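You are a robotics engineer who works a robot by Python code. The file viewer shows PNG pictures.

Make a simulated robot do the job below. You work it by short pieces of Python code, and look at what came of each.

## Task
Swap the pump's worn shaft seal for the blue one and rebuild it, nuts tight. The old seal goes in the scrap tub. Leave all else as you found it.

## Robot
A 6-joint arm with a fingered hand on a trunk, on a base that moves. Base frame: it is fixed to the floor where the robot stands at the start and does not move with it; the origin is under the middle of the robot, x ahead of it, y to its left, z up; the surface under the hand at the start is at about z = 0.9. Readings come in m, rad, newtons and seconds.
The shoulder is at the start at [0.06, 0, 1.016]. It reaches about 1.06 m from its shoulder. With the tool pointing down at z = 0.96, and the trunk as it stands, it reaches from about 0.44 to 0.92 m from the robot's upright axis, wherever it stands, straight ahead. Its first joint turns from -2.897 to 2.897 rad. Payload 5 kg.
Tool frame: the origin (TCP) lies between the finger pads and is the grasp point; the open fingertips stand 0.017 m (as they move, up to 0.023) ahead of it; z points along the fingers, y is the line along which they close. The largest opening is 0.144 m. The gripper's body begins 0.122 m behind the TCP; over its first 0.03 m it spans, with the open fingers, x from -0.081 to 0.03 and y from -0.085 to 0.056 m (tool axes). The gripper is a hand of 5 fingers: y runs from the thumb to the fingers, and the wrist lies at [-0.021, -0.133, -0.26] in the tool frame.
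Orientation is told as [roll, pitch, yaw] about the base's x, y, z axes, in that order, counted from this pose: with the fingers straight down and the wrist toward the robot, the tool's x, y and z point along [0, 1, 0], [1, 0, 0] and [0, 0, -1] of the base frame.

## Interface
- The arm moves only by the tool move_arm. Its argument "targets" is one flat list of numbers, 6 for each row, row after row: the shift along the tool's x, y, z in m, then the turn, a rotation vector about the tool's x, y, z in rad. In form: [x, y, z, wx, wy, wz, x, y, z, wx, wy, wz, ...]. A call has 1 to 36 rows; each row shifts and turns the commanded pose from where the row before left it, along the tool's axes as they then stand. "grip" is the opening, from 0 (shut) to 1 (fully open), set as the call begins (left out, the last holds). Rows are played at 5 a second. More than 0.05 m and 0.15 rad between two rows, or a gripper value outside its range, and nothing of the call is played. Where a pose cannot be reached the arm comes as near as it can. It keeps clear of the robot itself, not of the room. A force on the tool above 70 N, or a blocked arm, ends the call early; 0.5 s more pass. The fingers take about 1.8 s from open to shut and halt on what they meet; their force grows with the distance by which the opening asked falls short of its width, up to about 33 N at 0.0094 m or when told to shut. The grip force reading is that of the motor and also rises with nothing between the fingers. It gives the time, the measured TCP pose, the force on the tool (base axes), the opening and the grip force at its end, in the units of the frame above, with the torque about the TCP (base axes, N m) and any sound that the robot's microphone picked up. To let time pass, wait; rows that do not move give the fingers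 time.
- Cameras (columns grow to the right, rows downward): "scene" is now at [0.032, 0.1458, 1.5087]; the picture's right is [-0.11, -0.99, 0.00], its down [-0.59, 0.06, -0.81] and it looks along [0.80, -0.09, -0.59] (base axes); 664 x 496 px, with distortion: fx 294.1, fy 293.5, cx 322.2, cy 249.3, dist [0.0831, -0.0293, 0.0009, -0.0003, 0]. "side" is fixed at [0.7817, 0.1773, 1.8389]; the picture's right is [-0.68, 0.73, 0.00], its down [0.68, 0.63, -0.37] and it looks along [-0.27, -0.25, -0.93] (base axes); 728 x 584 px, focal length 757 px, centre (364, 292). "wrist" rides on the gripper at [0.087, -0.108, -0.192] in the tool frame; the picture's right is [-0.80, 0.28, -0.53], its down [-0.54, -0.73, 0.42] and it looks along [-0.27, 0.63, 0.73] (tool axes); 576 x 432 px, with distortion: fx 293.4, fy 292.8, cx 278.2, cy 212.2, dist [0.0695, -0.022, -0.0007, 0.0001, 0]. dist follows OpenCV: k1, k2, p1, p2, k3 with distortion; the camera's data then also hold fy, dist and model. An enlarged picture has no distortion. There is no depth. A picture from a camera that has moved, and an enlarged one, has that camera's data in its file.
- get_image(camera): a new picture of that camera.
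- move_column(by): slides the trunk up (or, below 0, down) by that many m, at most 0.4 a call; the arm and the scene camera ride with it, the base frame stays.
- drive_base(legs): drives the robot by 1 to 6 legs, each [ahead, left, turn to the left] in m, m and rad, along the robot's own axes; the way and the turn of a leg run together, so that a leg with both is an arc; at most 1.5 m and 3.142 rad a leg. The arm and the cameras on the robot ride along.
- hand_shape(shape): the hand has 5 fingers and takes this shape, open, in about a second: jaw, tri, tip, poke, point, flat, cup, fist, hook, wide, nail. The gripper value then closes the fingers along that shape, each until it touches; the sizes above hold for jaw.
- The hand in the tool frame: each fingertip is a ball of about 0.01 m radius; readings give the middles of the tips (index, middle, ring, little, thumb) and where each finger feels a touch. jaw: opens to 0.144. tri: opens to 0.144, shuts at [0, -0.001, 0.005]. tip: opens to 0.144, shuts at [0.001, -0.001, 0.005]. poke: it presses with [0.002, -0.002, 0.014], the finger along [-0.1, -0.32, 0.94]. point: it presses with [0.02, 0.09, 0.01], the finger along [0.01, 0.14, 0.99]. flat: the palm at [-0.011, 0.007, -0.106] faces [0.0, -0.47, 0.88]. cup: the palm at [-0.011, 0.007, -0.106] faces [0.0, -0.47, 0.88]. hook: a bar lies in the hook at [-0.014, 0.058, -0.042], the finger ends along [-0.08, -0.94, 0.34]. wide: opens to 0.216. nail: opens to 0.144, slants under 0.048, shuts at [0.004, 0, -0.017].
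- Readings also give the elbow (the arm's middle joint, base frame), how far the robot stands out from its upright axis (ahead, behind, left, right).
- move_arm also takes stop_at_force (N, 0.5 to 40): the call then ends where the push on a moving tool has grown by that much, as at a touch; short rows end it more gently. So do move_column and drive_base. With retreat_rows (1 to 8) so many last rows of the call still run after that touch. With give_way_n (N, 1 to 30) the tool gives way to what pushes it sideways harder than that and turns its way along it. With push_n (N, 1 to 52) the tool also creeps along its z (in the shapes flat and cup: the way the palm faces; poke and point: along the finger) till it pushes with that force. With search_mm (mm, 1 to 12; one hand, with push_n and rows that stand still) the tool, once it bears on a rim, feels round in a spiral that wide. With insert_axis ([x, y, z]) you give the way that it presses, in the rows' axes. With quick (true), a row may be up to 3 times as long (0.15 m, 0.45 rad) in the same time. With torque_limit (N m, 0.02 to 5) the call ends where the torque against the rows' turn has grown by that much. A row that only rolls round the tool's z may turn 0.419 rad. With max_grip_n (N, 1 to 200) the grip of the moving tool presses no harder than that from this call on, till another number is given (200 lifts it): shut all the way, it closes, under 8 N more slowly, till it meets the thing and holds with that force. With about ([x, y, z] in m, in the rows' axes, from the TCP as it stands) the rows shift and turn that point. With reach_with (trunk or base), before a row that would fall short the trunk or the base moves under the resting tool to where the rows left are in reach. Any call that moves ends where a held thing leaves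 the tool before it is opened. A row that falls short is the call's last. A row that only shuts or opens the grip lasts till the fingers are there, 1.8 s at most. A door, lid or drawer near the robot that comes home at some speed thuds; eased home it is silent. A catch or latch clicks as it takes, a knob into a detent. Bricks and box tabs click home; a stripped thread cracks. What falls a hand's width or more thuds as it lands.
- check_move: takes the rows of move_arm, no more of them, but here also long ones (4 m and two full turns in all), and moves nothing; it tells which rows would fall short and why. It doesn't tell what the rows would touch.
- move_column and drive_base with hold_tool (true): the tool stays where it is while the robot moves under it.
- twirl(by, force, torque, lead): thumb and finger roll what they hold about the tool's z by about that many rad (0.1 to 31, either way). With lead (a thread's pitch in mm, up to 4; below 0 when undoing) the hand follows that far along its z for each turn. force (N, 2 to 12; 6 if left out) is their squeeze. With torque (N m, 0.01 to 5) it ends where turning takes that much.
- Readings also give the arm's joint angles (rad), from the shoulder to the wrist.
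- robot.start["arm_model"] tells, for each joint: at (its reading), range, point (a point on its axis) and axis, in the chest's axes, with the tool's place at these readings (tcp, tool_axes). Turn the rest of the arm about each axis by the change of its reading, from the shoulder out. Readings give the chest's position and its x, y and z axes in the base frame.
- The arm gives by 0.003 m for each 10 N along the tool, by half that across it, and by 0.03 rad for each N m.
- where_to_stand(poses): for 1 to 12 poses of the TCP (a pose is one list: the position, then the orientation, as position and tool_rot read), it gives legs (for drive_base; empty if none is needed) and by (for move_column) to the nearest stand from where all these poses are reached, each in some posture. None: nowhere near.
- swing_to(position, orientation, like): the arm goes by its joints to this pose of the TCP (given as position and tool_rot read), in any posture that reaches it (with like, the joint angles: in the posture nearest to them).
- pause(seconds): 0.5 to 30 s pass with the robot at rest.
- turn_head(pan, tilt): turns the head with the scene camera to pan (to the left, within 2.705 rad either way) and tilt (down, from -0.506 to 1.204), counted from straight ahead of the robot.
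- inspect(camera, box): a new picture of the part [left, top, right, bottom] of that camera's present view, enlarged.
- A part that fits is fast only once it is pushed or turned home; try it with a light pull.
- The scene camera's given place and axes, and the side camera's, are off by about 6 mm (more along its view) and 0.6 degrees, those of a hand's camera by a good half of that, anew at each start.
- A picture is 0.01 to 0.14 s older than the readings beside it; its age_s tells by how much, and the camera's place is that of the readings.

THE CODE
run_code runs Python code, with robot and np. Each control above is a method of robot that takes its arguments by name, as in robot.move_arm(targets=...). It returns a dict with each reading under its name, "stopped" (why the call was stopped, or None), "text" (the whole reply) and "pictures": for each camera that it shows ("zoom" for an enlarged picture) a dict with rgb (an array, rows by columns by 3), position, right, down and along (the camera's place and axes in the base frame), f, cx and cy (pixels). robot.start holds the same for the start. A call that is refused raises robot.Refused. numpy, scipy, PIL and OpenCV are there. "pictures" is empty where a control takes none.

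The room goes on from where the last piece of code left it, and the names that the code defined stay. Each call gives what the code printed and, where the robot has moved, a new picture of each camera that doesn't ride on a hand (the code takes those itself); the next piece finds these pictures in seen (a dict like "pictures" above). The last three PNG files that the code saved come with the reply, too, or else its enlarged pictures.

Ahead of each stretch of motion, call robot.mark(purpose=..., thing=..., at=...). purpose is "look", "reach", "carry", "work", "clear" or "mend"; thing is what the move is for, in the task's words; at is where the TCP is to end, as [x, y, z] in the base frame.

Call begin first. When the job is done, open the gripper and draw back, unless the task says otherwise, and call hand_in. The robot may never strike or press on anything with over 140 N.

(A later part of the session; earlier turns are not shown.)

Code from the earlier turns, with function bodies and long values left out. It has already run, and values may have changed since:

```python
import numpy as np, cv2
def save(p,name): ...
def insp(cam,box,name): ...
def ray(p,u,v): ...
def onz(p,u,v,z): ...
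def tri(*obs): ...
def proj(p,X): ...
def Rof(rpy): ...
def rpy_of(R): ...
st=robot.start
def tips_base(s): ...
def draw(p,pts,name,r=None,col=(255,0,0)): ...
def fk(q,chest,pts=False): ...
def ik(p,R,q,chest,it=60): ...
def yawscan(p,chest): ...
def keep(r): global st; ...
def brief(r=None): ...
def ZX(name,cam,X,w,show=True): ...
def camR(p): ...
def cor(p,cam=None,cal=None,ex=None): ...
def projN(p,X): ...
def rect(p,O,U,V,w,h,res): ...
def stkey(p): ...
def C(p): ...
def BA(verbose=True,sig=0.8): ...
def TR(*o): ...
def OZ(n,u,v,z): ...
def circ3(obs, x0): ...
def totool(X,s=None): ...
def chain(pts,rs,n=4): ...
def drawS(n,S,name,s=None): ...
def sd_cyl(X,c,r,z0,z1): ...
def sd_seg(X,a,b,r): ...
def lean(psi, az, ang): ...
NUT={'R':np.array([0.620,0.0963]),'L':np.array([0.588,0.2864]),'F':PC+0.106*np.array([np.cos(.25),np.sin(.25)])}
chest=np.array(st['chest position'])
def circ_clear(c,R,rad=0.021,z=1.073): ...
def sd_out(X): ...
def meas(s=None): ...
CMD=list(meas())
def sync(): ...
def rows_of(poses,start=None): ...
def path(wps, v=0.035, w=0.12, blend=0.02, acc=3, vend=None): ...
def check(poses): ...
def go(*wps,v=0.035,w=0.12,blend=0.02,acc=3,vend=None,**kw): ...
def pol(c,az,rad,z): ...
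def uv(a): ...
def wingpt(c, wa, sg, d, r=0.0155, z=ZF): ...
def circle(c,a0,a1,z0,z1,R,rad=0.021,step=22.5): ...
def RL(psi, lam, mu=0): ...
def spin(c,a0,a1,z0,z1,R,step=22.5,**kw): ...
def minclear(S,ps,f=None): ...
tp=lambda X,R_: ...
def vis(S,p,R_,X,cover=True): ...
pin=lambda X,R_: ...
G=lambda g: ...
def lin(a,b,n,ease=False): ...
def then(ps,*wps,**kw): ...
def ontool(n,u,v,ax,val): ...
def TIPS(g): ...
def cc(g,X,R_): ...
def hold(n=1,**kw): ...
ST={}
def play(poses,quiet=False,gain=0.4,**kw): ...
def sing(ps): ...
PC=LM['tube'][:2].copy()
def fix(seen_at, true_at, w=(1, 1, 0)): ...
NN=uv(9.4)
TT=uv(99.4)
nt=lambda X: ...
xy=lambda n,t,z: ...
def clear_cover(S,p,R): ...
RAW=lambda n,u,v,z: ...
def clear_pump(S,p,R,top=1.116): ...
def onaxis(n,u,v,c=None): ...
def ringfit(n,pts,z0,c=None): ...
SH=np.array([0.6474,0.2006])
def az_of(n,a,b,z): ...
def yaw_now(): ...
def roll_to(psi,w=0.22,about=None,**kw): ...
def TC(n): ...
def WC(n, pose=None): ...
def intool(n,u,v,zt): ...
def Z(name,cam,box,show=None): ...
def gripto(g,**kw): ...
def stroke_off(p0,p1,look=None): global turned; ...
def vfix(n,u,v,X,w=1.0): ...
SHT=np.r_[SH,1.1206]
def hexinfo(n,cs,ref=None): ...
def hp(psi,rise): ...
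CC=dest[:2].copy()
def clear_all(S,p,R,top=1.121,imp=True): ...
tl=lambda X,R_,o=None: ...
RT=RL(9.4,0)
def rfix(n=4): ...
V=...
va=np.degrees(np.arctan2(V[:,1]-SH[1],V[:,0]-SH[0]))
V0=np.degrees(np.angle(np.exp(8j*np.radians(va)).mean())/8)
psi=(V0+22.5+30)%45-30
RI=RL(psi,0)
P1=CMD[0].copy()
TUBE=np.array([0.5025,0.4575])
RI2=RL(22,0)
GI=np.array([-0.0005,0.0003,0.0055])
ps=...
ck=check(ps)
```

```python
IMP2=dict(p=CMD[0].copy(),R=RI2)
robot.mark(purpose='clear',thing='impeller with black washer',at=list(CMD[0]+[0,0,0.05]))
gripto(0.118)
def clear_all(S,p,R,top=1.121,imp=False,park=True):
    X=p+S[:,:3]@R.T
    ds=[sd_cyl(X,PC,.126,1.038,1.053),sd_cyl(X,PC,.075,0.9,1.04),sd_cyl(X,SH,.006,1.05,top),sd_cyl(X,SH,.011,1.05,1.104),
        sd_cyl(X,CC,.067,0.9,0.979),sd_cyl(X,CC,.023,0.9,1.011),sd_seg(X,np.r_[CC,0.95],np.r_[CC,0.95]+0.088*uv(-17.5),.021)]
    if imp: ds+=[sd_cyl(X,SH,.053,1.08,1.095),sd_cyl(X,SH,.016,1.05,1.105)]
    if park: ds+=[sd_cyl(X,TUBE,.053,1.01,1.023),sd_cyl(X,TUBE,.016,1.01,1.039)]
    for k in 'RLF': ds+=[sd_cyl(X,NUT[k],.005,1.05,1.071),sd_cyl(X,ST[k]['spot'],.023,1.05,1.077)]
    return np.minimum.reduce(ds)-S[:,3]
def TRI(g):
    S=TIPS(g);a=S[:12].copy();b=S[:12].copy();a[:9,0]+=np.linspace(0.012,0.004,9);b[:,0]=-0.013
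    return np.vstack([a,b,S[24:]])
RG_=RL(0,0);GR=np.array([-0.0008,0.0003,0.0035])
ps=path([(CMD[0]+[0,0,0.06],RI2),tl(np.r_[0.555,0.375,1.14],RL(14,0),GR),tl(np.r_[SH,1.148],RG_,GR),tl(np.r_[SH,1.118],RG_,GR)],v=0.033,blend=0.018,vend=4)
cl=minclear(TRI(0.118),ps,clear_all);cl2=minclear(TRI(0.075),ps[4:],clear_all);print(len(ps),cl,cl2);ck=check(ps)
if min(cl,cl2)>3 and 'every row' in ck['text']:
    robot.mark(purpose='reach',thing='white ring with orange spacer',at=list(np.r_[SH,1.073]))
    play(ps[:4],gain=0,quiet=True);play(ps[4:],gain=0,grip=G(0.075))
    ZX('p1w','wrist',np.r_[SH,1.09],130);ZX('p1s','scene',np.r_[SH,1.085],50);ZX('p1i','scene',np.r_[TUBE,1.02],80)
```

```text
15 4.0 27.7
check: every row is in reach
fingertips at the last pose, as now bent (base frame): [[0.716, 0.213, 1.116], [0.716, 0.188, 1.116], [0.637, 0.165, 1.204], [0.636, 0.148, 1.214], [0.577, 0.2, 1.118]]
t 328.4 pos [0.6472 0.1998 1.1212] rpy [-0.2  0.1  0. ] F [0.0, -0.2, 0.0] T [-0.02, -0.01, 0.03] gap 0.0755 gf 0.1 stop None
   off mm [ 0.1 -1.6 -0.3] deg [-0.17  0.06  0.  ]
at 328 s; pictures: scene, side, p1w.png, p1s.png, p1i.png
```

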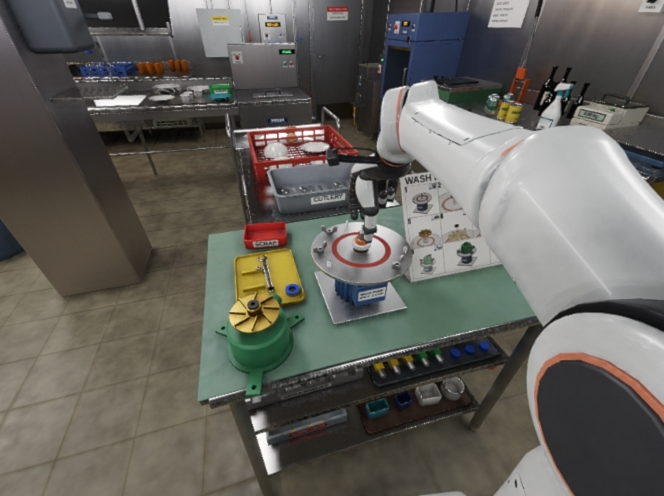

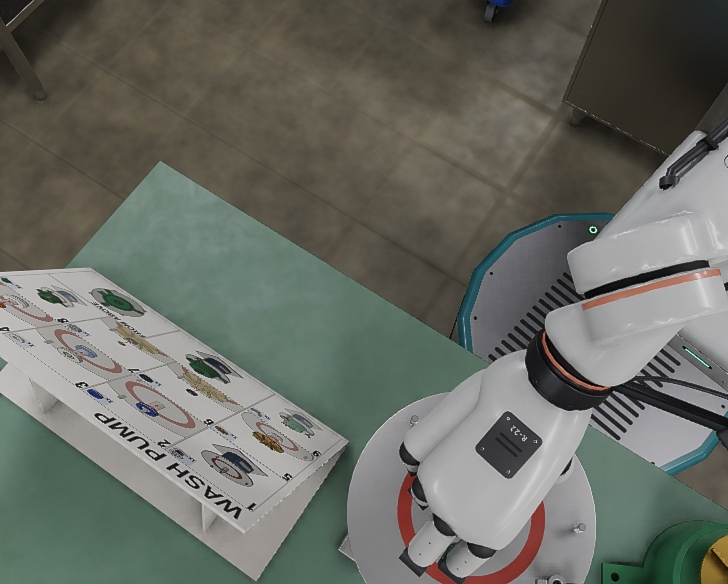

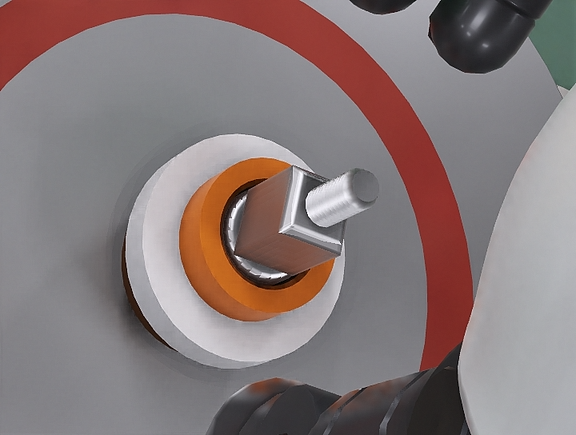

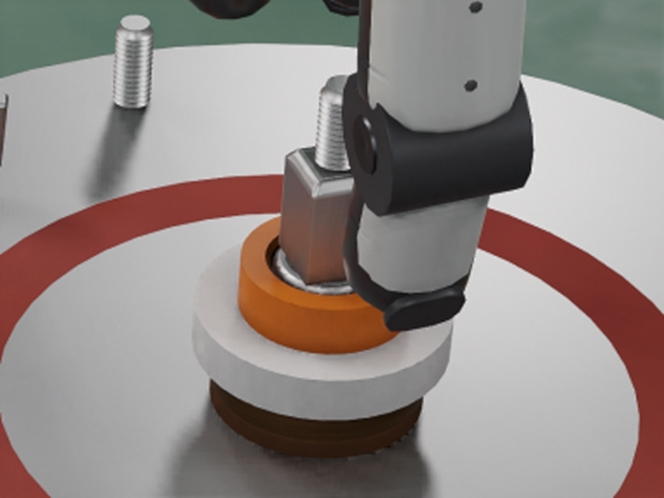

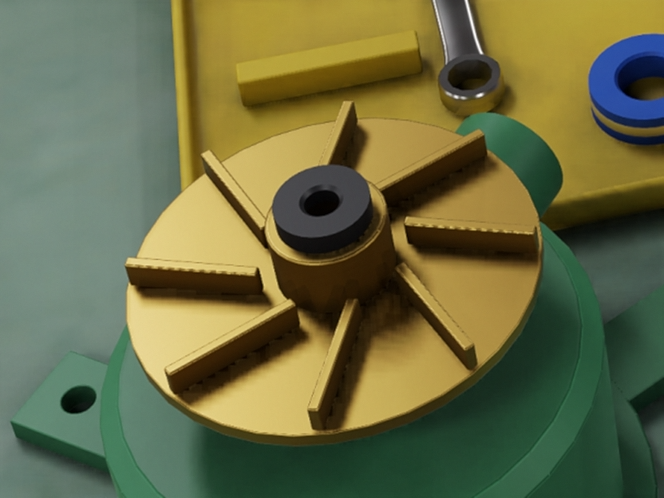

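```python
print('spacer top',ringfit('p1s',[(240,262),(315,308),(262,293),(370,298)],1.083))
print('spacer low',ringfit('p1s',[(238,297),(320,353),(262,335),(375,341)],1.073))
print('white top',ringfit('p1s',[(192,305),(320,380),(230,357),(420,352)],1.073))
print('white low',ringfit('p1s',[(193,340),(320,420),(230,395),(448,357)],1.065))
print('seal low',ringfit('p1s',[(209,392),(320,457),(245,440),(423,402)],1.053))
sq=np.array([OZ('o2d',u,v,1.102) for u,v in [(330,214),(430,281),(374,384),(273,316)]]);c_=sq.mean(0);print(c_,np.linalg.norm(sq-c_,axis=1),np.degrees(np.arctan2(*(sq-c_)[:,1::-1].T)))
for n,P,z in [('spacer',[(325,178),(461,316),(325,456),(192,316)],1.083),('white',[(316,121),(515,330),(318,535),(117,325)],1.073),('hole',[(327,217),(424,316),(328,416),(232,316)],1.083)]:
    Q=np.array([OZ('o2d',u,v,z) for u,v in P]);print(n,Q.mean(0),np.linalg.norm(Q-Q.mean(0),axis=1))
vfix('p1w',363,185,SHT)
```

```text
spacer top [1.0831 0.0161]
spacer low [1.0728 0.0155]
white top [1.0725 0.0237]
white low [1.0634 0.0237]
seal low [1.052  0.0201]
[0.6474 0.2007 1.102 ] [0.0098 0.0094 0.0098 0.0095] [-125.0025  145.2304   55.1867  -34.8782]
spacer [0.6477 0.2005 1.083 ] [0.0161 0.0161 0.016  0.016 ]
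white [0.6477 0.2008 1.073 ] [0.0243 0.024  0.0241 0.0241]
hole [0.6475 0.2007 1.083 ] [0.0115 0.0115 0.0115 0.0114]
vfix mm [ 0.4 -1.7 -0. ]
at 328 s; pictures: none, as the robot has not moved
```

```python
GR=np.array([-0.0008,0.0008,0.0038])
go(tl(np.r_[SH,1.068],RG_,GR),v=0.012,gain=0,grip=G(0.064))
gripto(0,max_grip_n=9);brief();print(st['touch'],st['fingertips'])
ZX('p2w','wrist',np.r_[SH,1.08],130)
P1=CMD[0].copy();RING=dict(p=P1.copy(),R=RG_)
robot.mark(purpose='carry',thing='white ring with orange spacer',at=list(xy(0.756,0.367,0.924)))
r=go((P1+[0,0,0.064],RG_),v=0.005,acc=2,gain=0,stop_at_force=6)
ZX('p3w','wrist',np.r_[SH,1.135],130);ZX('p3s','scene',np.r_[SH,1.10],70)
```

```text
t 330.3 pos [0.6448 0.2001 1.0729] rpy [-0.2  0.1  0. ] F [0.1, 0.1, 0.1] T [-0.03, -0.01, 0.02] gap 0.0638 gf 0.1 stop None
   off mm [-1.8 -1.3  1.1] deg [-0.17  0.06  0.  ]
t 331.8 pos [0.6465 0.2    1.0725] rpy [-0.2  0.1  0. ] F [0.3, 0.3, 0.6] T [0.02, -0.03, -0.01] gap 0.0408 gf 6.6 stop None
[[0.0089, 0.0217, 0.0064], [-0.007, 0.0231, 0.0054], None, None, [0.0001, -0.0233, 0.004]] [[0.0127, 0.0291, 0.0056], [-0.0119, 0.0298, 0.0047], [-0.0347, -0.0105, -0.0796], [-0.0521, -0.0114, -0.0891], [0.0001, -0.0319, 0.0041]]
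t 335.0 pos [0.6467 0.2016 1.1355] rpy [-0.2  0.1  0. ] F [0.2, -0.1, 0.4] T [0.0, 0.04, 0.01] gap 0.04 gf 8.7 stop None
   off mm [ 0.1  0.2 -0.3] deg [-0.17  0.06  0.  ]
    touch: [[0.0089, 0.0225, 0.0055], [-0.008, 0.0227, 0.0064], -, -, [-0.0002, -0.0228, 0.0039]]
at 335 s; pictures: scene, side, p2w.png, p3w.png, p3s.png
```

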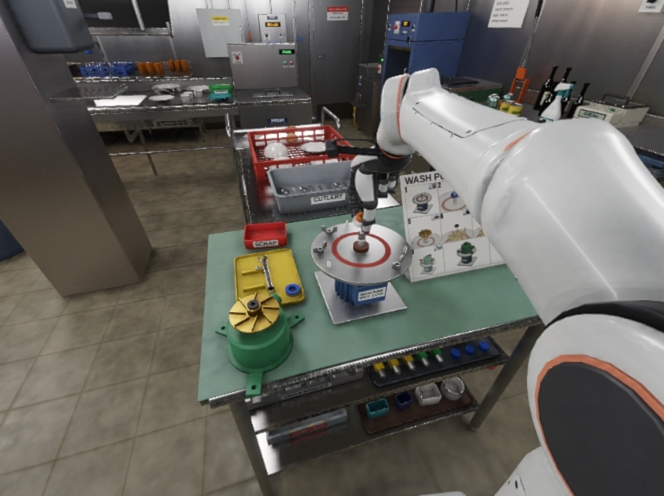

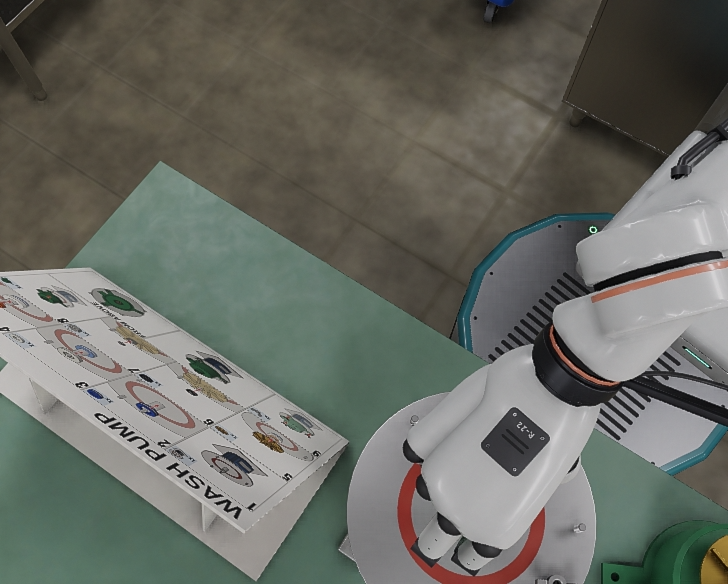

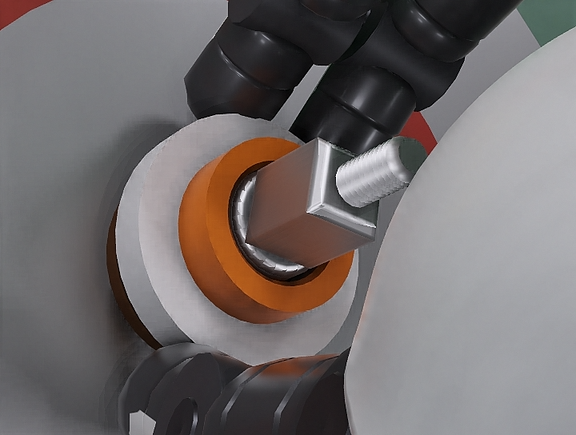

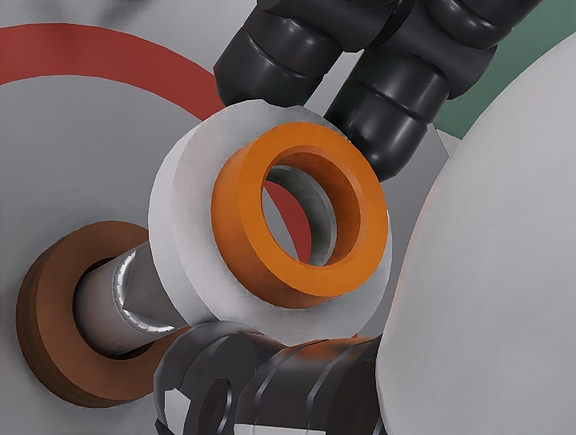

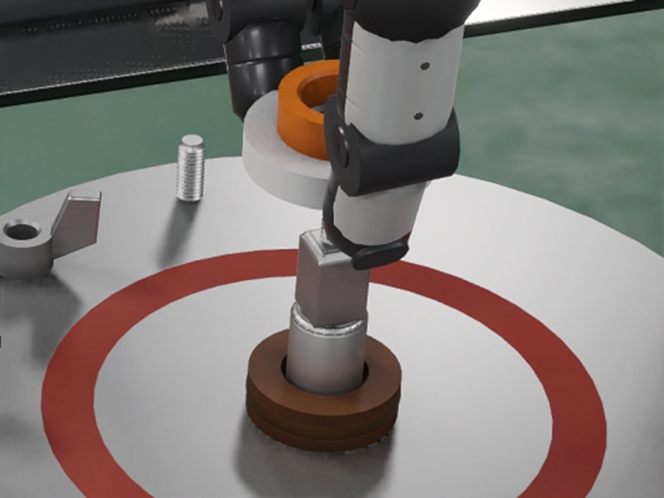

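```python
GRb=np.array([0.0002,0.0007,0.009])
ST['ring']=xy(0.7555,0.368,0.9155)
ps=path([(CMD[0]+[0,0,0.018],RG_),tl(xy(0.73,0.29,1.12),RL(6,0),GRb),tl(ST['ring']+[0.004,0,0.09],RT,GRb),tl(ST['ring']+[0,0,0.022],RT,GRb)],v=0.025,blend=0.016,acc=4,vend=5)
cl=minclear(TRI(0.045),ps[1:],clear_all);print(len(ps),cl);ck=check(ps)
if cl>3 and 'every row' in ck['text']:
    play(ps,gain=0)
    ZX('q1w','wrist',xy(0.79,0.37,0.92),200);ZX('q1s','scene',xy(0.78,0.35,0.93),70)
```

```text
21 21.5
check: every row is in reach
fingertips at the last pose, as now bent (base frame): [[0.711, 0.504, 0.94], [0.716, 0.478, 0.942], [0.683, 0.451, 1.039], [0.685, 0.434, 1.047], [0.654, 0.481, 0.942]]
t 340.2 pos [0.6843 0.4846 0.9461] rpy [0.1 0.  9.4] F [-0.6, -0.3, -1.0] T [0.01, 0.03, 0.0] gap 0.0394 gf 9.2 stop None
   off mm [-0.3 -1.5 -0.4] deg [ 0.11  0.02 -0.  ]
    touch: [[0.0102, 0.0222, 0.0062], [-0.0076, 0.0233, 0.0053], -, -, [-0.0003, -0.0235, 0.0041]]
at 340 s; pictures: scene, side, q1w.png, q1s.png
```

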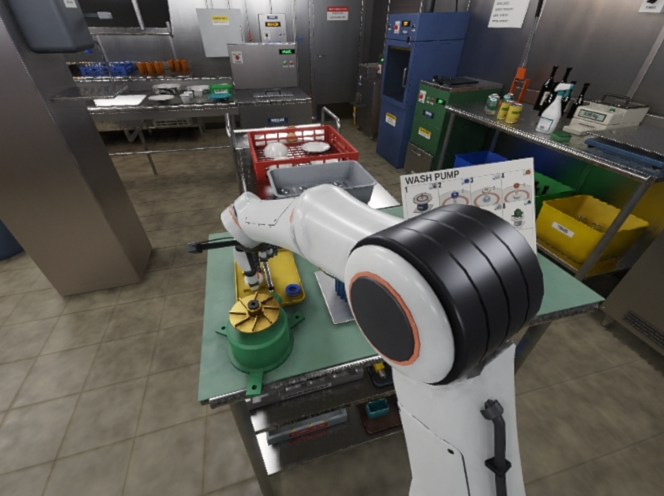

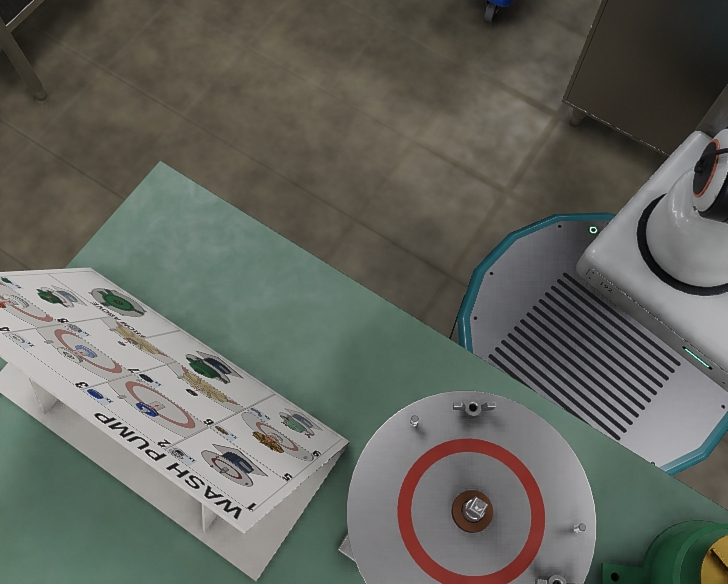

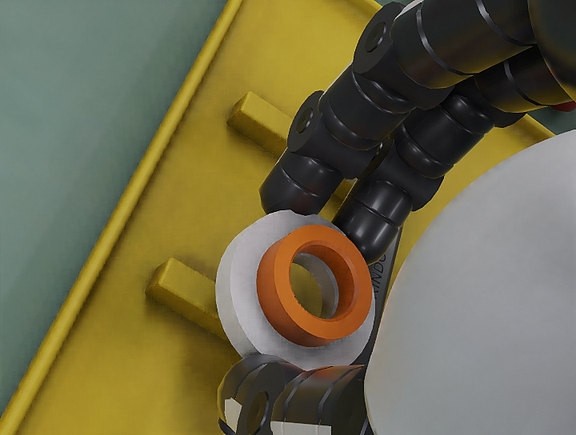

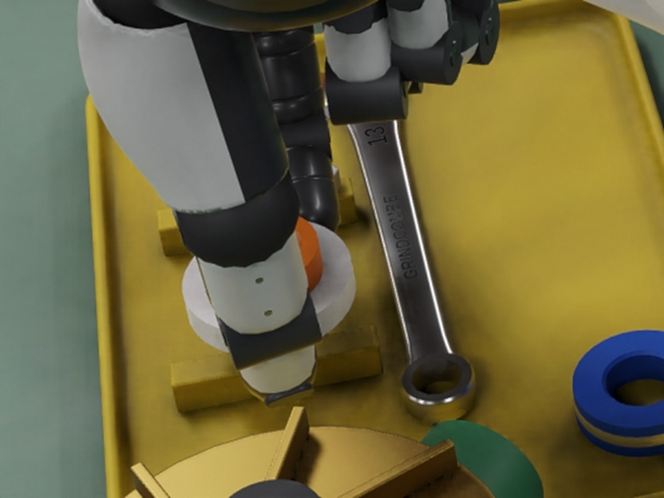

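```python
P=[onz(WC('q1w'),u,v,0.9155) for u,v in [(172,257),(159,286),(250,91),(240,110)]];print([tuple(np.round([X@NN,X@TT],4)) for X in P])
nr=(P[0]@NN+P[1]@NN)/2;tr_=(P[0]@TT+P[1]@TT)/2-0.029
ST['ring']=xy(nr,tr_,0.9155);print(nr,tr_)
if abs(nr-0.7555)<0.004:
    go(tl(ST['ring']+[0,0,0.005],RT,GRb),v=0.008,gain=0)
    r=go(tl(ST['ring']-[0,0,0.004],RT,GRb),v=0.0012,acc=1,stop_at_force=2)
    print(CMD[0],st['touch'])
    ZX('q2w','wrist',ST['ring']+[0,0,0.01],130)
```

```text
[(np.float64(0.7589), np.float64(0.3989)), (np.float64(0.7488), np.float64(0.3987)), (np.float64(0.8292), np.float64(0.3989)), (np.float64(0.8197), np.float64(0.3992))]
0.7538603851946692 0.36977941203852527
t 341.5 pos [0.6822 0.4887 0.9305] rpy [0.1 0.1 9.4] F [-0.1, -0.2, -0.7] T [0.01, 0.01, 0.0] gap 0.0394 gf 8.8 stop None
   off mm [-0.5  1.1  1. ] deg [ 0.09  0.13 -0.  ]
    touch: [[0.0096, 0.0218, 0.0054], [-0.0077, 0.0233, 0.0053], -, -, [-0.0001, -0.0226, 0.0045]]
t 343.4 pos [0.6816 0.487  0.9251] rpy [0.1 0.  9.4] F [-0.4, -0.4, 0.5] T [0.0, 0.01, 0.02] gap 0.0399 gf 7.2 stop stopped in row 7: the force on the tool changed by as much as was asked; the commanded pose now lies on the row's line, as far along as the tool got
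   off mm [-1.1 -0.6  4.6] deg [ 0.11  0.02 -0.  ]
    touch: [[0.0092, 0.0221, 0.007], [-0.0083, 0.0231, 0.005], -, -, [-0.0013, -0.023, 0.0036]]
[0.6827 0.4876 0.9251] [[0.0092, 0.0221, 0.007], [-0.0083, 0.0231, 0.005], None, None, [-0.0013, -0.023, 0.0036]]
at 343 s; pictures: scene, side, q2w.png
```

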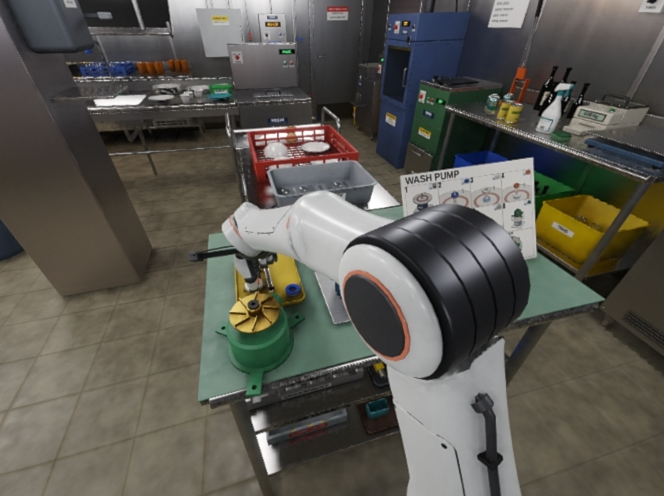

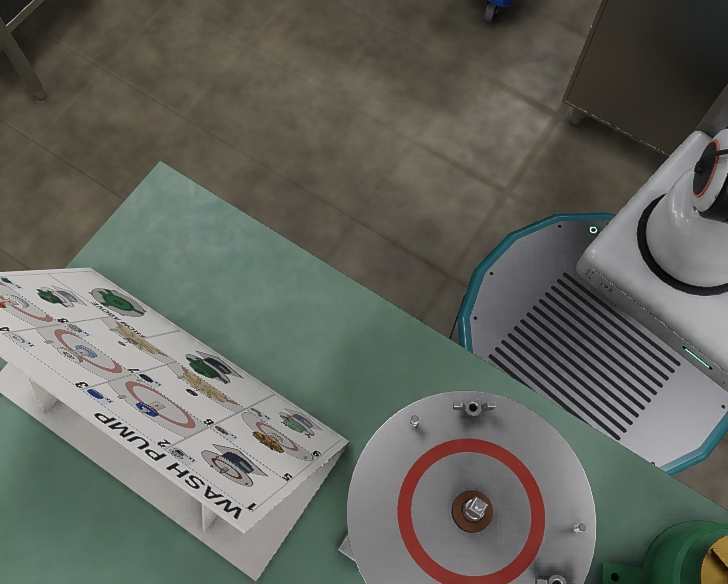

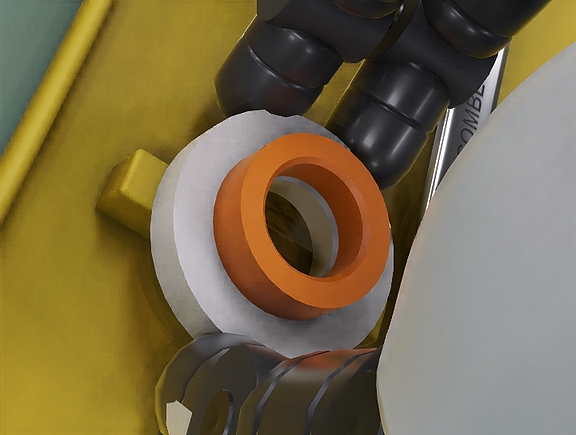

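```python
RING2=dict(p=CMD[0].copy(),R=RT)
robot.mark(purpose='clear',thing='white ring with orange spacer',at=list(CMD[0]+[0,0,0.05]))
gripto(0.054)
ps=path([(CMD[0]+[0,0,0.085],RT),tl(xy(0.73,0.29,1.115),RL(6,0),GR),tl(np.r_[SH,1.15],RG_,GR),tl(np.r_[SH,1.095],RG_,GR)],v=0.035,blend=0.018,vend=4)
cl=minclear(TRI(0.056),ps[1:],clear_all);print(len(ps),cl);ck=check(ps)
if cl>3 and 'every row' in ck['text']:
    robot.mark(purpose='reach',thing='worn seal',at=list(np.r_[SH,1.07]))
    play(ps,gain=0)
    ZX('r1w','wrist',np.r_[SH,1.09],130);ZX('r1t','scene',xy(0.78,0.33,0.92),80);ZX('r1c','scene',xy(0.99,0.31,0.93),70)
```

```text
17 17.7
check: every row is in reach
fingertips at the last pose, as now bent (base frame): [[0.683, 0.214, 1.093], [0.683, 0.188, 1.094], [0.635, 0.166, 1.179], [0.634, 0.151, 1.188], [0.608, 0.202, 1.095]]
t 349.4 pos [0.6452 0.2008 1.0983] rpy [-0.3 -0.2  0.1] F [0.4, -0.3, 0.6] T [-0.02, 0.03, -0.02] gap 0.0526 gf 0.1 stop None
   off mm [-1.4 -0.6 -0.5] deg [-0.29 -0.23  0.06]
at 349 s; pictures: scene, side, r1w.png, r1t.png, r1c.png
```

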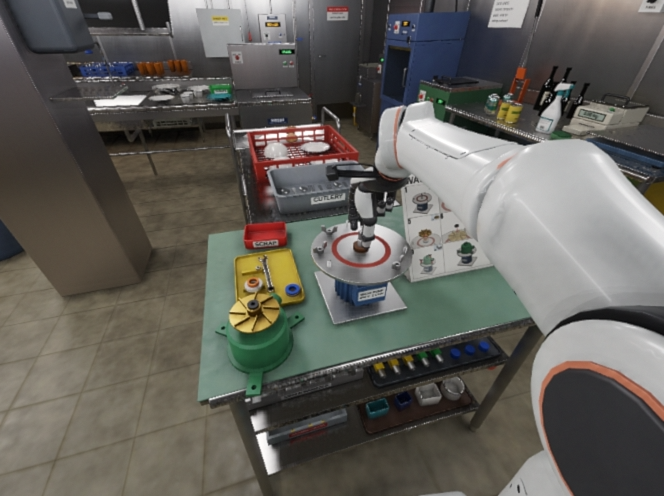

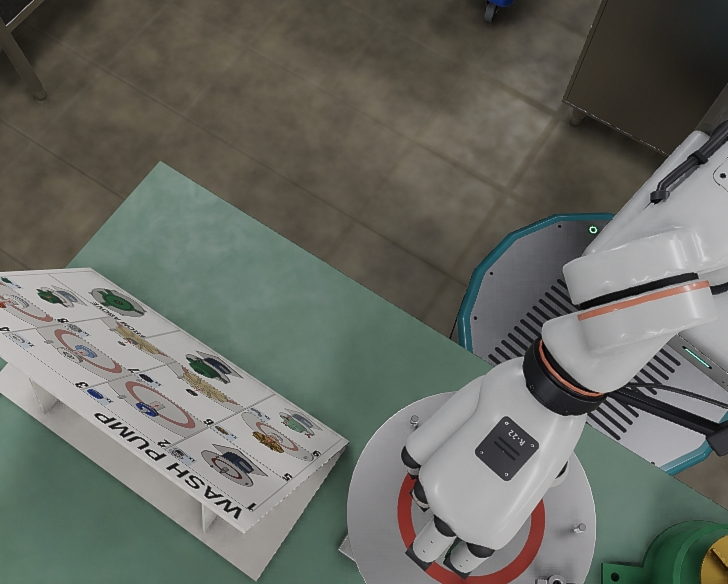

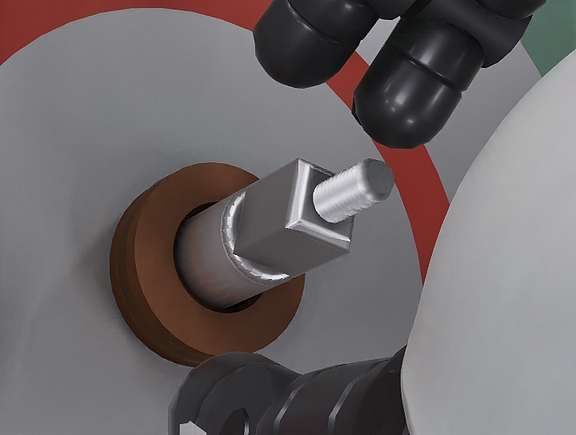

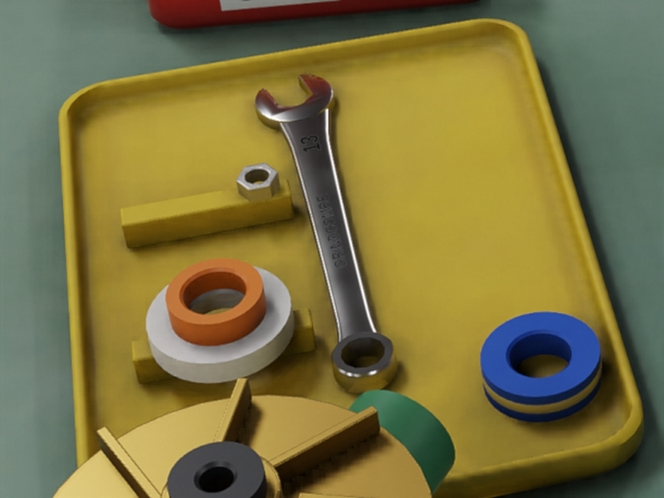

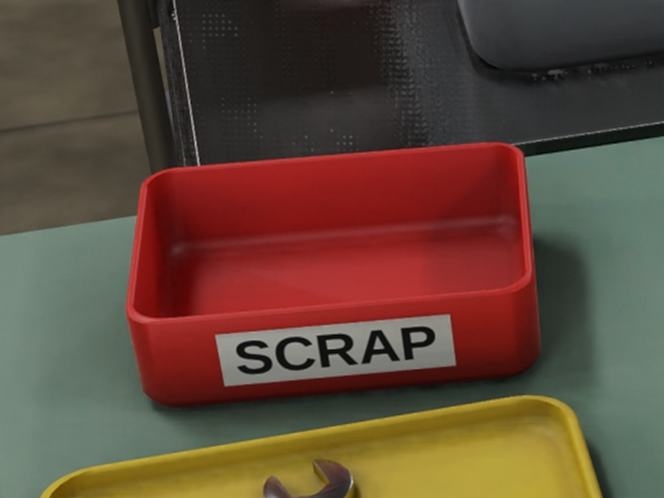

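```python
vfix('r1w',379,178,SHT)
GS=np.array([-0.0004,0.0006,0.0])
go(tl(np.r_[SH,1.074],RG_,GS),v=0.01,gain=0)
r=go(tl(np.r_[SH,1.064],RG_,GS),v=0.0015,acc=1,stop_at_force=4);print(CMD[0],st['fingertips'])
gripto(0,max_grip_n=8);brief();print(st['touch'],st['fingertips'])
ZX('r2w','wrist',np.r_[SH,1.07],130)
# scrap tub
for n,(u,v) in dict(NL=(130,320),NR=(533,283),FR=(520,143),FL=(143,172)).items(): print(n,[nt(OZ('r1c',u,v,z)) for z in (0.935,0.945)])
print('base',nt(OZ('r1c',165,406,0.901)),nt(OZ('r1c',525,373,0.901)))
```

```text
vfix mm [-1.1 -0.3 -0. ]
t 350.8 pos [0.6473 0.2012 1.0727] rpy [-0.3 -0.2  0.1] F [0.8, 0.0, 0.1] T [-0.02, 0.01, 0.01] gap 0.0526 gf 0.1 stop None
   off mm [ 0.5  0.2 -1.3] deg [-0.29 -0.23  0.06]
t 352.8 pos [0.6473 0.2013 1.0684] rpy [-0.3 -0.2  0.1] F [-0.6, 0.5, 1.7] T [0.01, 0.06, -0.02] gap 0.0529 gf 0.0 stop stopped in row 7: the force on the tool changed by as much as was asked; the commanded pose now lies on the row's line, as far along as the tool got
   off mm [0.5 0.3 4.4] deg [-0.29 -0.23  0.06]
    touch: [-, -, -, -, [0.0048, -0.0423, 0.0178]]
[0.6468 0.201  1.0684] [[0.0136, 0.0368, 0.0065], [-0.0133, 0.0369, 0.0056], [-0.0359, -0.0094, -0.0796], [-0.0517, -0.0107, -0.0879], [-0.0004, -0.0381, 0.0051]]
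t 354.1 pos [0.6481 0.2001 1.0684] rpy [-0.3 -0.2  0.1] F [0.7, 1.2, 2.3] T [0.02, 0.03, -0.04] gap 0.0299 gf 7.8 stop None
[[0.0097, 0.0168, 0.0067], [-0.0078, 0.0164, 0.0058], None, None, [0.0011, -0.0241, 0.0094]] [[0.0127, 0.0232, 0.0062], [-0.0129, 0.0242, 0.0047], [-0.0358, -0.0101, -0.08], [-0.0508, -0.0113, -0.0893], [0.0006, -0.0305, 0.0041]]
NL [(0.959, 0.383), (0.944, 0.382)]
NR [(0.943, 0.245), (0.929, 0.246)]
FR [(1.036, 0.234), (1.02, 0.236)]
FL [(1.055, 0.373), (1.038, 0.372)]
base (0.953, 0.377) (0.938, 0.252)
at 354 s; pictures: scene, side, r2w.png
```

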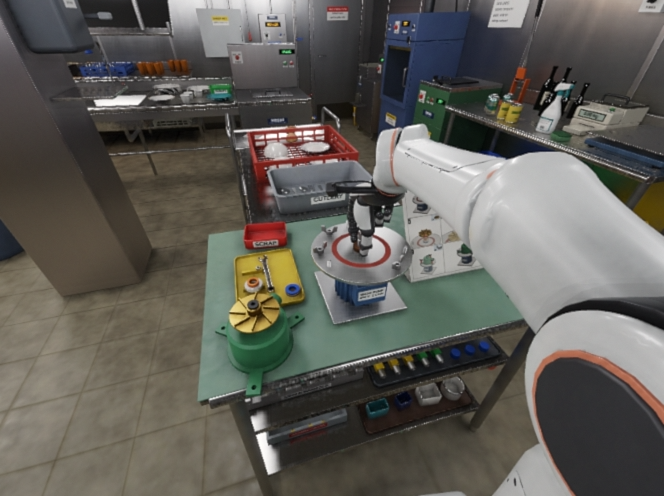

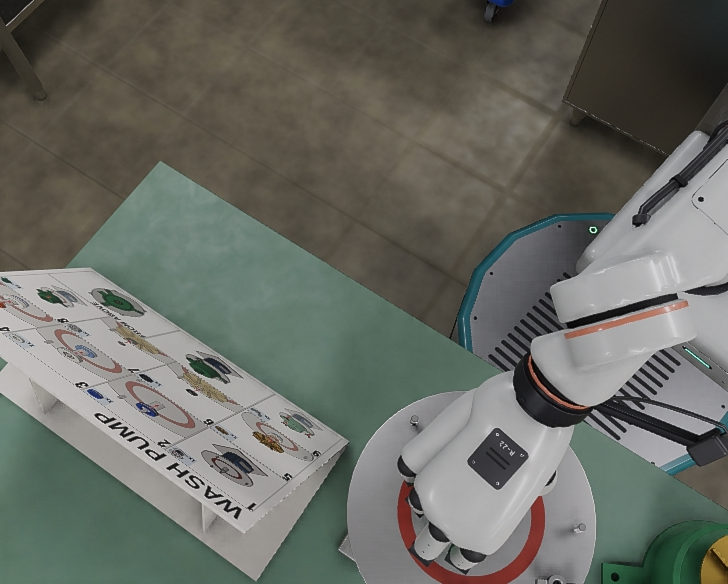

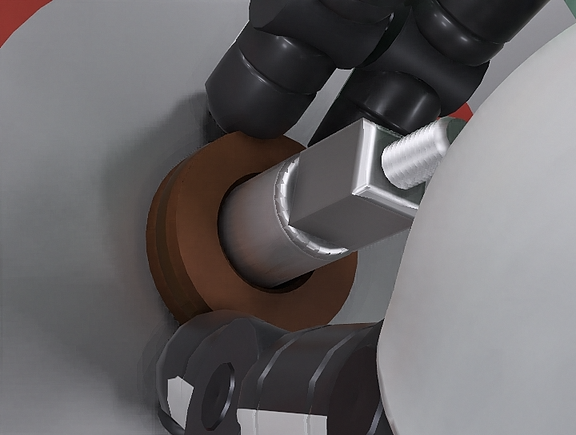

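```python
P1=CMD[0].copy();SEAL=dict(p=P1.copy(),R=RG_)
robot.mark(purpose='carry',thing='worn seal',at=list(xy(0.985,0.31,0.93)))
r=go((P1+[-0.0008,0,0.006],RG_),(P1+[-0.0008,0,0.078],RG_),v=0.005,acc=2,gain=0,blend=0.002,stop_at_force=6);print(st['fingertips'])
ZX('r3w','wrist',np.r_[SH,1.135],130);ZX('r3s','scene',np.r_[SH,1.10],70)
```

```text
t 357.9 pos [0.6464 0.2019 1.1459] rpy [-0.3 -0.3  0.1] F [0.5, -0.3, 0.2] T [-0.04, -0.02, 0.03] gap 0.0277 gf 7.6 stop None
   off mm [ 0.4  0.9 -0.5] deg [-0.29 -0.29  0.06]
    touch: [[0.0093, 0.0161, 0.0062], [-0.0077, 0.0178, 0.0059], -, -, [-0.0009, -0.02, 0.0073]]
[[0.0127, 0.0232, 0.0062], [-0.0119, 0.0232, 0.0052], [-0.0355, -0.0064, -0.0927], [-0.0524, -0.0074, -0.1004], [0.0004, -0.0288, 0.0038]]
at 358 s; pictures: scene, side, r3w.png, r3s.png
```

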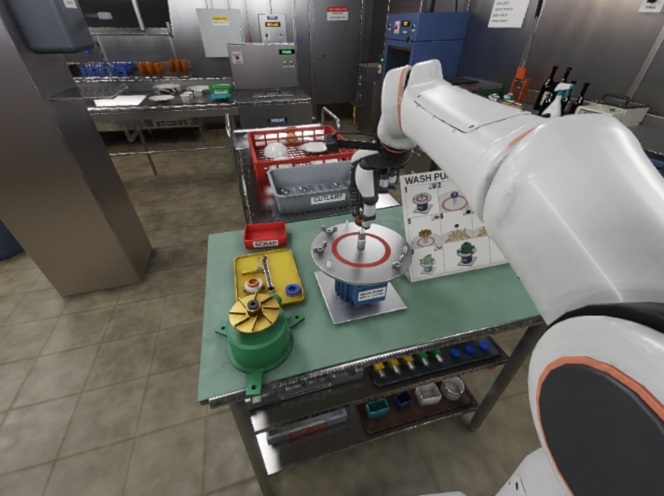

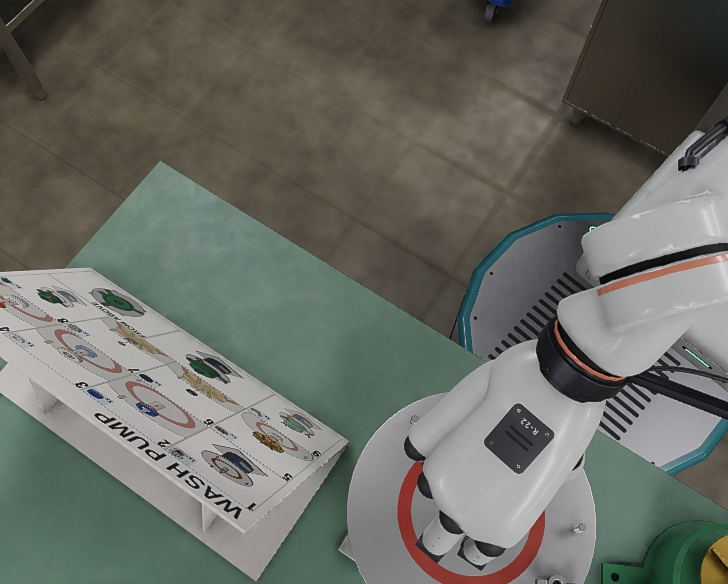

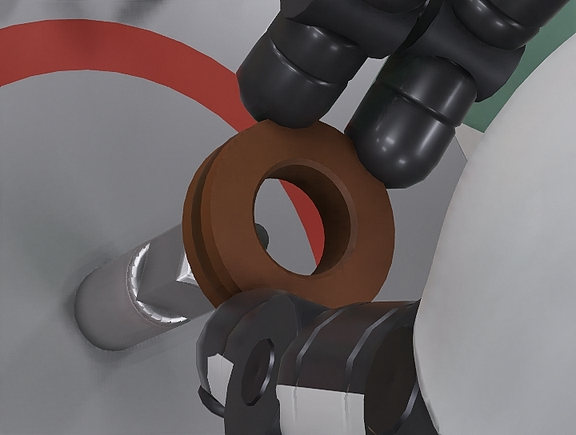

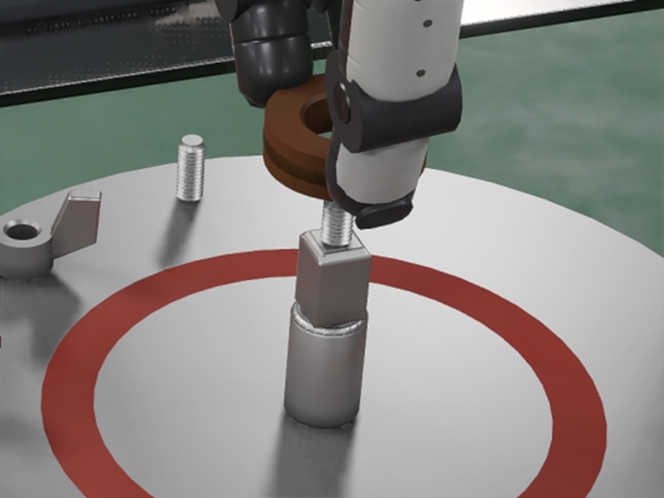

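```python
def clear_tub(S,p,R):
    X=p+S[:,:3]@R.T;a=np.radians(9.4-6.5);u=np.array([np.cos(a),np.sin(a),0]);w=np.array([-np.sin(a),np.cos(a),0]);Y=X-xy(0.99,0.309,0)
    d2=np.c_[np.abs(Y@u)-0.048,np.abs(Y@w)-0.069];sd=np.abs(np.linalg.norm(np.maximum(d2,0),axis=1)+np.minimum(d2.max(1),0))-0.002
    return np.hypot(np.maximum(sd,0),np.maximum(X[:,2]-0.942,0))-S[:,3]
GS=np.array([0,-0.001,0.012])
for mu in (0,-5,-10,-15,-20):
    for z in (0.93,0.94):
        Rs=RL(14,0,mu);tg=tl(xy(0.988,0.309,z),Rs,GS);q,e,s=ik(*tg,st['joint angles'],chest,300)
        print(mu,z,round(e,4),round(s,3),q[3].round(2),round(1000*clear_tub(TRI(0.05),*tg).min(),1))
```

```text
0 0.93 0.0 0.027 0.47 -4.3
0 0.94 0.0 0.022 0.42 0.6
-5 0.93 0.0 0.057 0.79 -7.4
-5 0.94 0.0 0.055 0.77 -1.3
-10 0.93 0.0 0.071 0.98 -8.7
-10 0.94 0.0 0.071 0.97 -3.0
-15 0.93 0.0 0.051 1.13 -10.8
-15 0.94 0.0 0.054 1.12 -6.7
-20 0.93 0.0 0.027 1.26 -11.7
-20 0.94 0.0 0.03 1.25 -9.7
at 358 s; pictures: none, as the robot has not moved
```

```python
Rs=RL(14,0,-6);tg=tl(xy(0.992,0.309,0.946),Rs,GS)
ps=path([(CMD[0]+[0.004,0.006,0.012],RG_),tl(xy(0.84,0.22,1.11),RL(9,0,-4),GS),tl(xy(0.985,0.305,1.0),Rs,GS),tg],v=0.04,blend=0.02,vend=4)
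cl=minclear(TRI(0.03),ps[1:],clear_all);cl2=minclear(TRI(0.05),ps,clear_tub);print(len(ps),cl,cl2);ck=check(ps)
if cl>3 and cl2>2 and 'every row' in ck['text']:
    r=play(ps,gain=0,max_grip_n=5)
    ZX('s1w','wrist',xy(0.99,0.309,0.935),220)
```

```text
15 19.5 4.6
check: every row is in reach
fingertips at the last pose, as now bent (base frame): [[0.948, 0.485, 0.954], [0.955, 0.461, 0.955], [0.922, 0.428, 1.05], [0.924, 0.412, 1.057], [0.901, 0.46, 0.951]]
t 361.5 pos [0.9307 0.4673 0.9572] rpy [-0.1 -6.1 14.1] F [0.5, 0.3, -0.2] T [-0.01, -0.02, -0.03] gap 0.0263 gf 5.1 stop None
   off mm [ 2.7  0.5 -0.8] deg [-0.08 -0.15  0.08]
    touch: [[0.0096, 0.015, 0.007], [-0.008, 0.0173, 0.0068], -, -, [0.0002, -0.0209, 0.0067]]
at 362 s; pictures: scene, side, s1w.png
```

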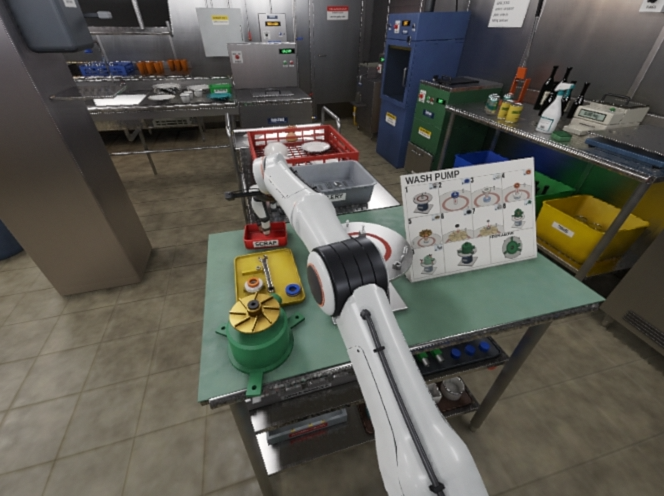

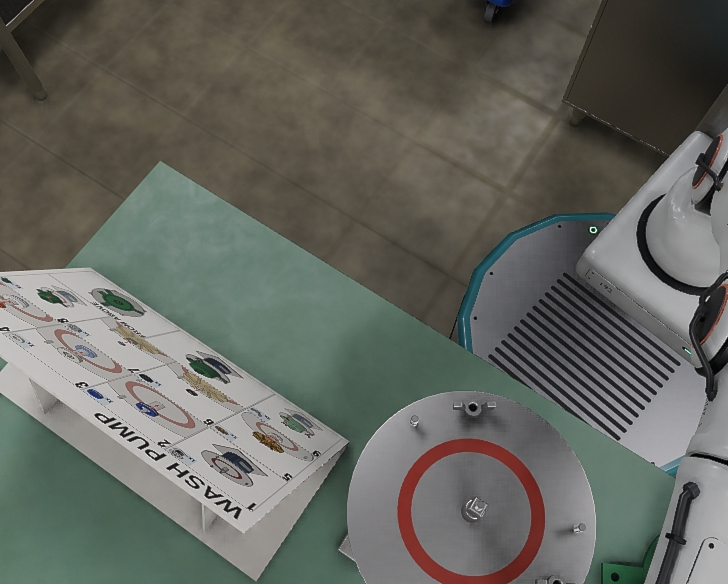

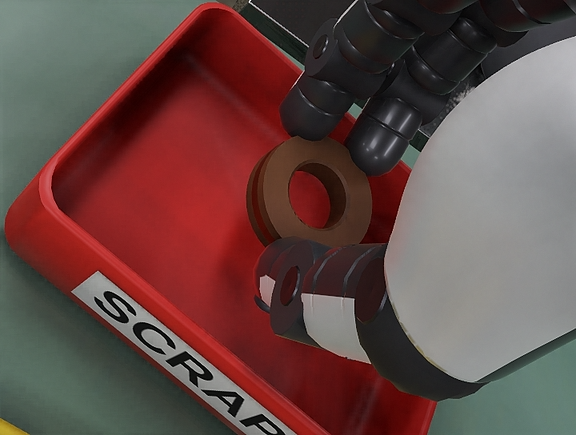

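```python
robot.mark(purpose='clear',thing='worn seal',at=list(CMD[0]+[0,0,0.04]))
gripto(0.048);brief()
ZX('s2w','wrist',xy(0.99,0.309,0.925),220)
p=ZX('s2s','scene',xy(0.705,0.265,0.912),42)
p=ZX('s2t','wrist',xy(0.72,0.27,0.912),150)
```

```text
t 363.7 pos [0.9308 0.4658 0.9576] rpy [-0.1 -6.1 13.9] F [-0.2, 0.5, -0.2] T [0.0, -0.01, 0.01] gap 0.0461 gf 0.0 stop None
at 364 s; pictures: scene, side, s2w.png, s2s.png, s2t.png
```

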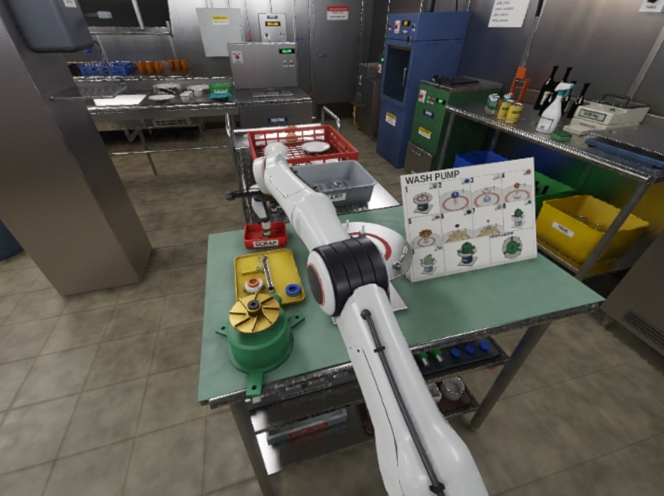

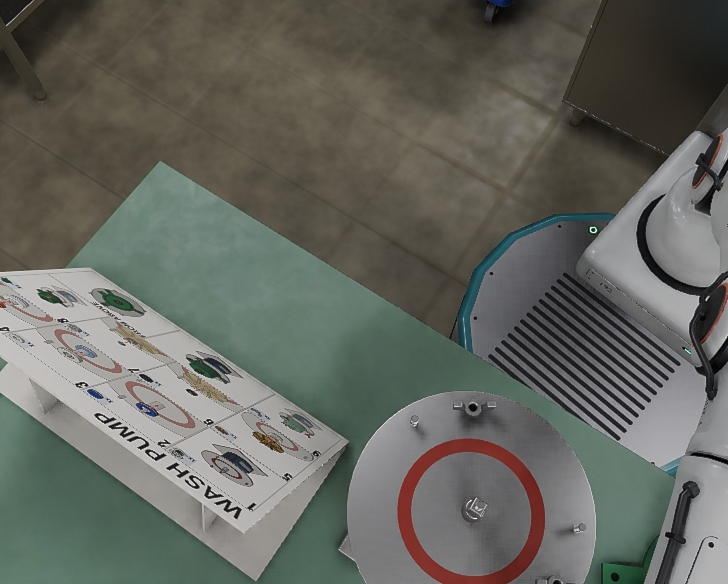

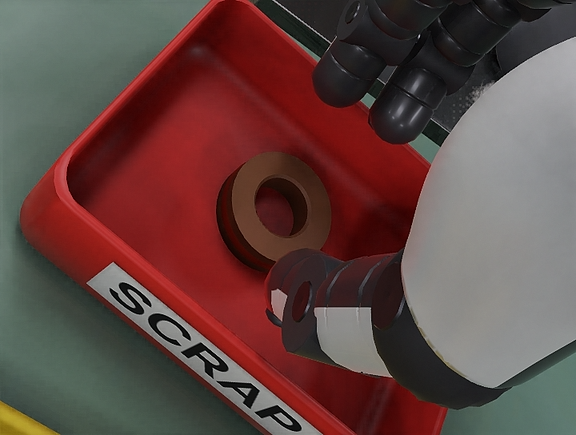

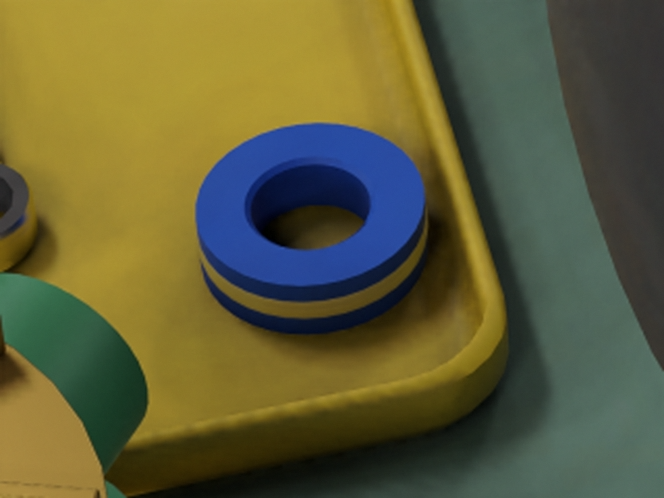

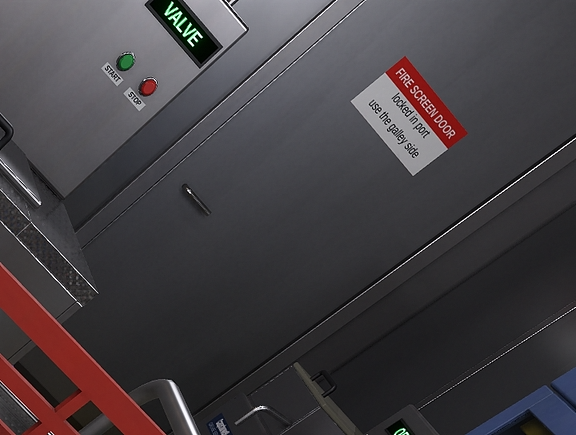

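```python
nt4=lambda X:np.round([X@NN,X@TT,X[2]],4)
for z in (0.9145,0.916,0.9175): 
    Q=np.array([OZ('s2s',u,v,z) for u,v in [(196,212),(426,195),(318,123),(305,286)]]);print(z,nt4(Q.mean(0)),np.linalg.norm(Q-Q.mean(0),axis=1))
print(TR(('s2s',311,204),('b1f',309,278)))
print('outer foot',nt4(OZ('s2s',310,456,0.9005)),'top',[nt4(OZ('s2s',300,407,z)) for z in (0.908,0.911,0.914)],'inner top',[nt4(OZ('s2s',300,396,z)) for z in (0.908,0.911,0.914)])
print('right rim',[nt4(OZ('s2s',u,v,0.912)) for u,v in [(452,200),(470,200),(392,30),(412,30),(485,310),(505,310)]])
print('wrench ring',nt4(OZ('r1t',363,353,0.911)),'outlet end',nt4(OZ('s2s',60,290,0.965)))
```

```text
0.9145 [0.716  0.2674 0.9145] [0.0202 0.0201 0.0202 0.02  ]
0.916 [0.7145 0.2676 0.916 ] [0.0201 0.0201 0.0201 0.02  ]
0.9175 [0.713  0.2677 0.9175] [0.0201 0.02   0.0201 0.0199]
(array([0.6583, 0.3805, 0.9184]), [0.0003, 0.0003])
outer foot [0.6708 0.2771 0.9005] top [array([0.6753, 0.2774, 0.908 ]), array([0.6725, 0.2777, 0.911 ]), array([0.6697, 0.278 , 0.914 ])] inner top [array([0.6777, 0.277 , 0.908 ]), array([0.6749, 0.2773, 0.911 ]), array([0.6721, 0.2776, 0.914 ])]
right rim [array([0.7127, 0.243 , 0.912 ]), array([0.7118, 0.2399, 0.912 ]), array([0.7588, 0.2446, 0.912 ]), array([0.7578, 0.241 , 0.912 ]), array([0.6851, 0.243 , 0.912 ]), array([0.6841, 0.2397, 0.912 ])]
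wrench ring [0.736  0.3251 0.911 ] outlet end [0.6568 0.315  0.965 ]
at 364 s; pictures: none, as the robot has not moved
```

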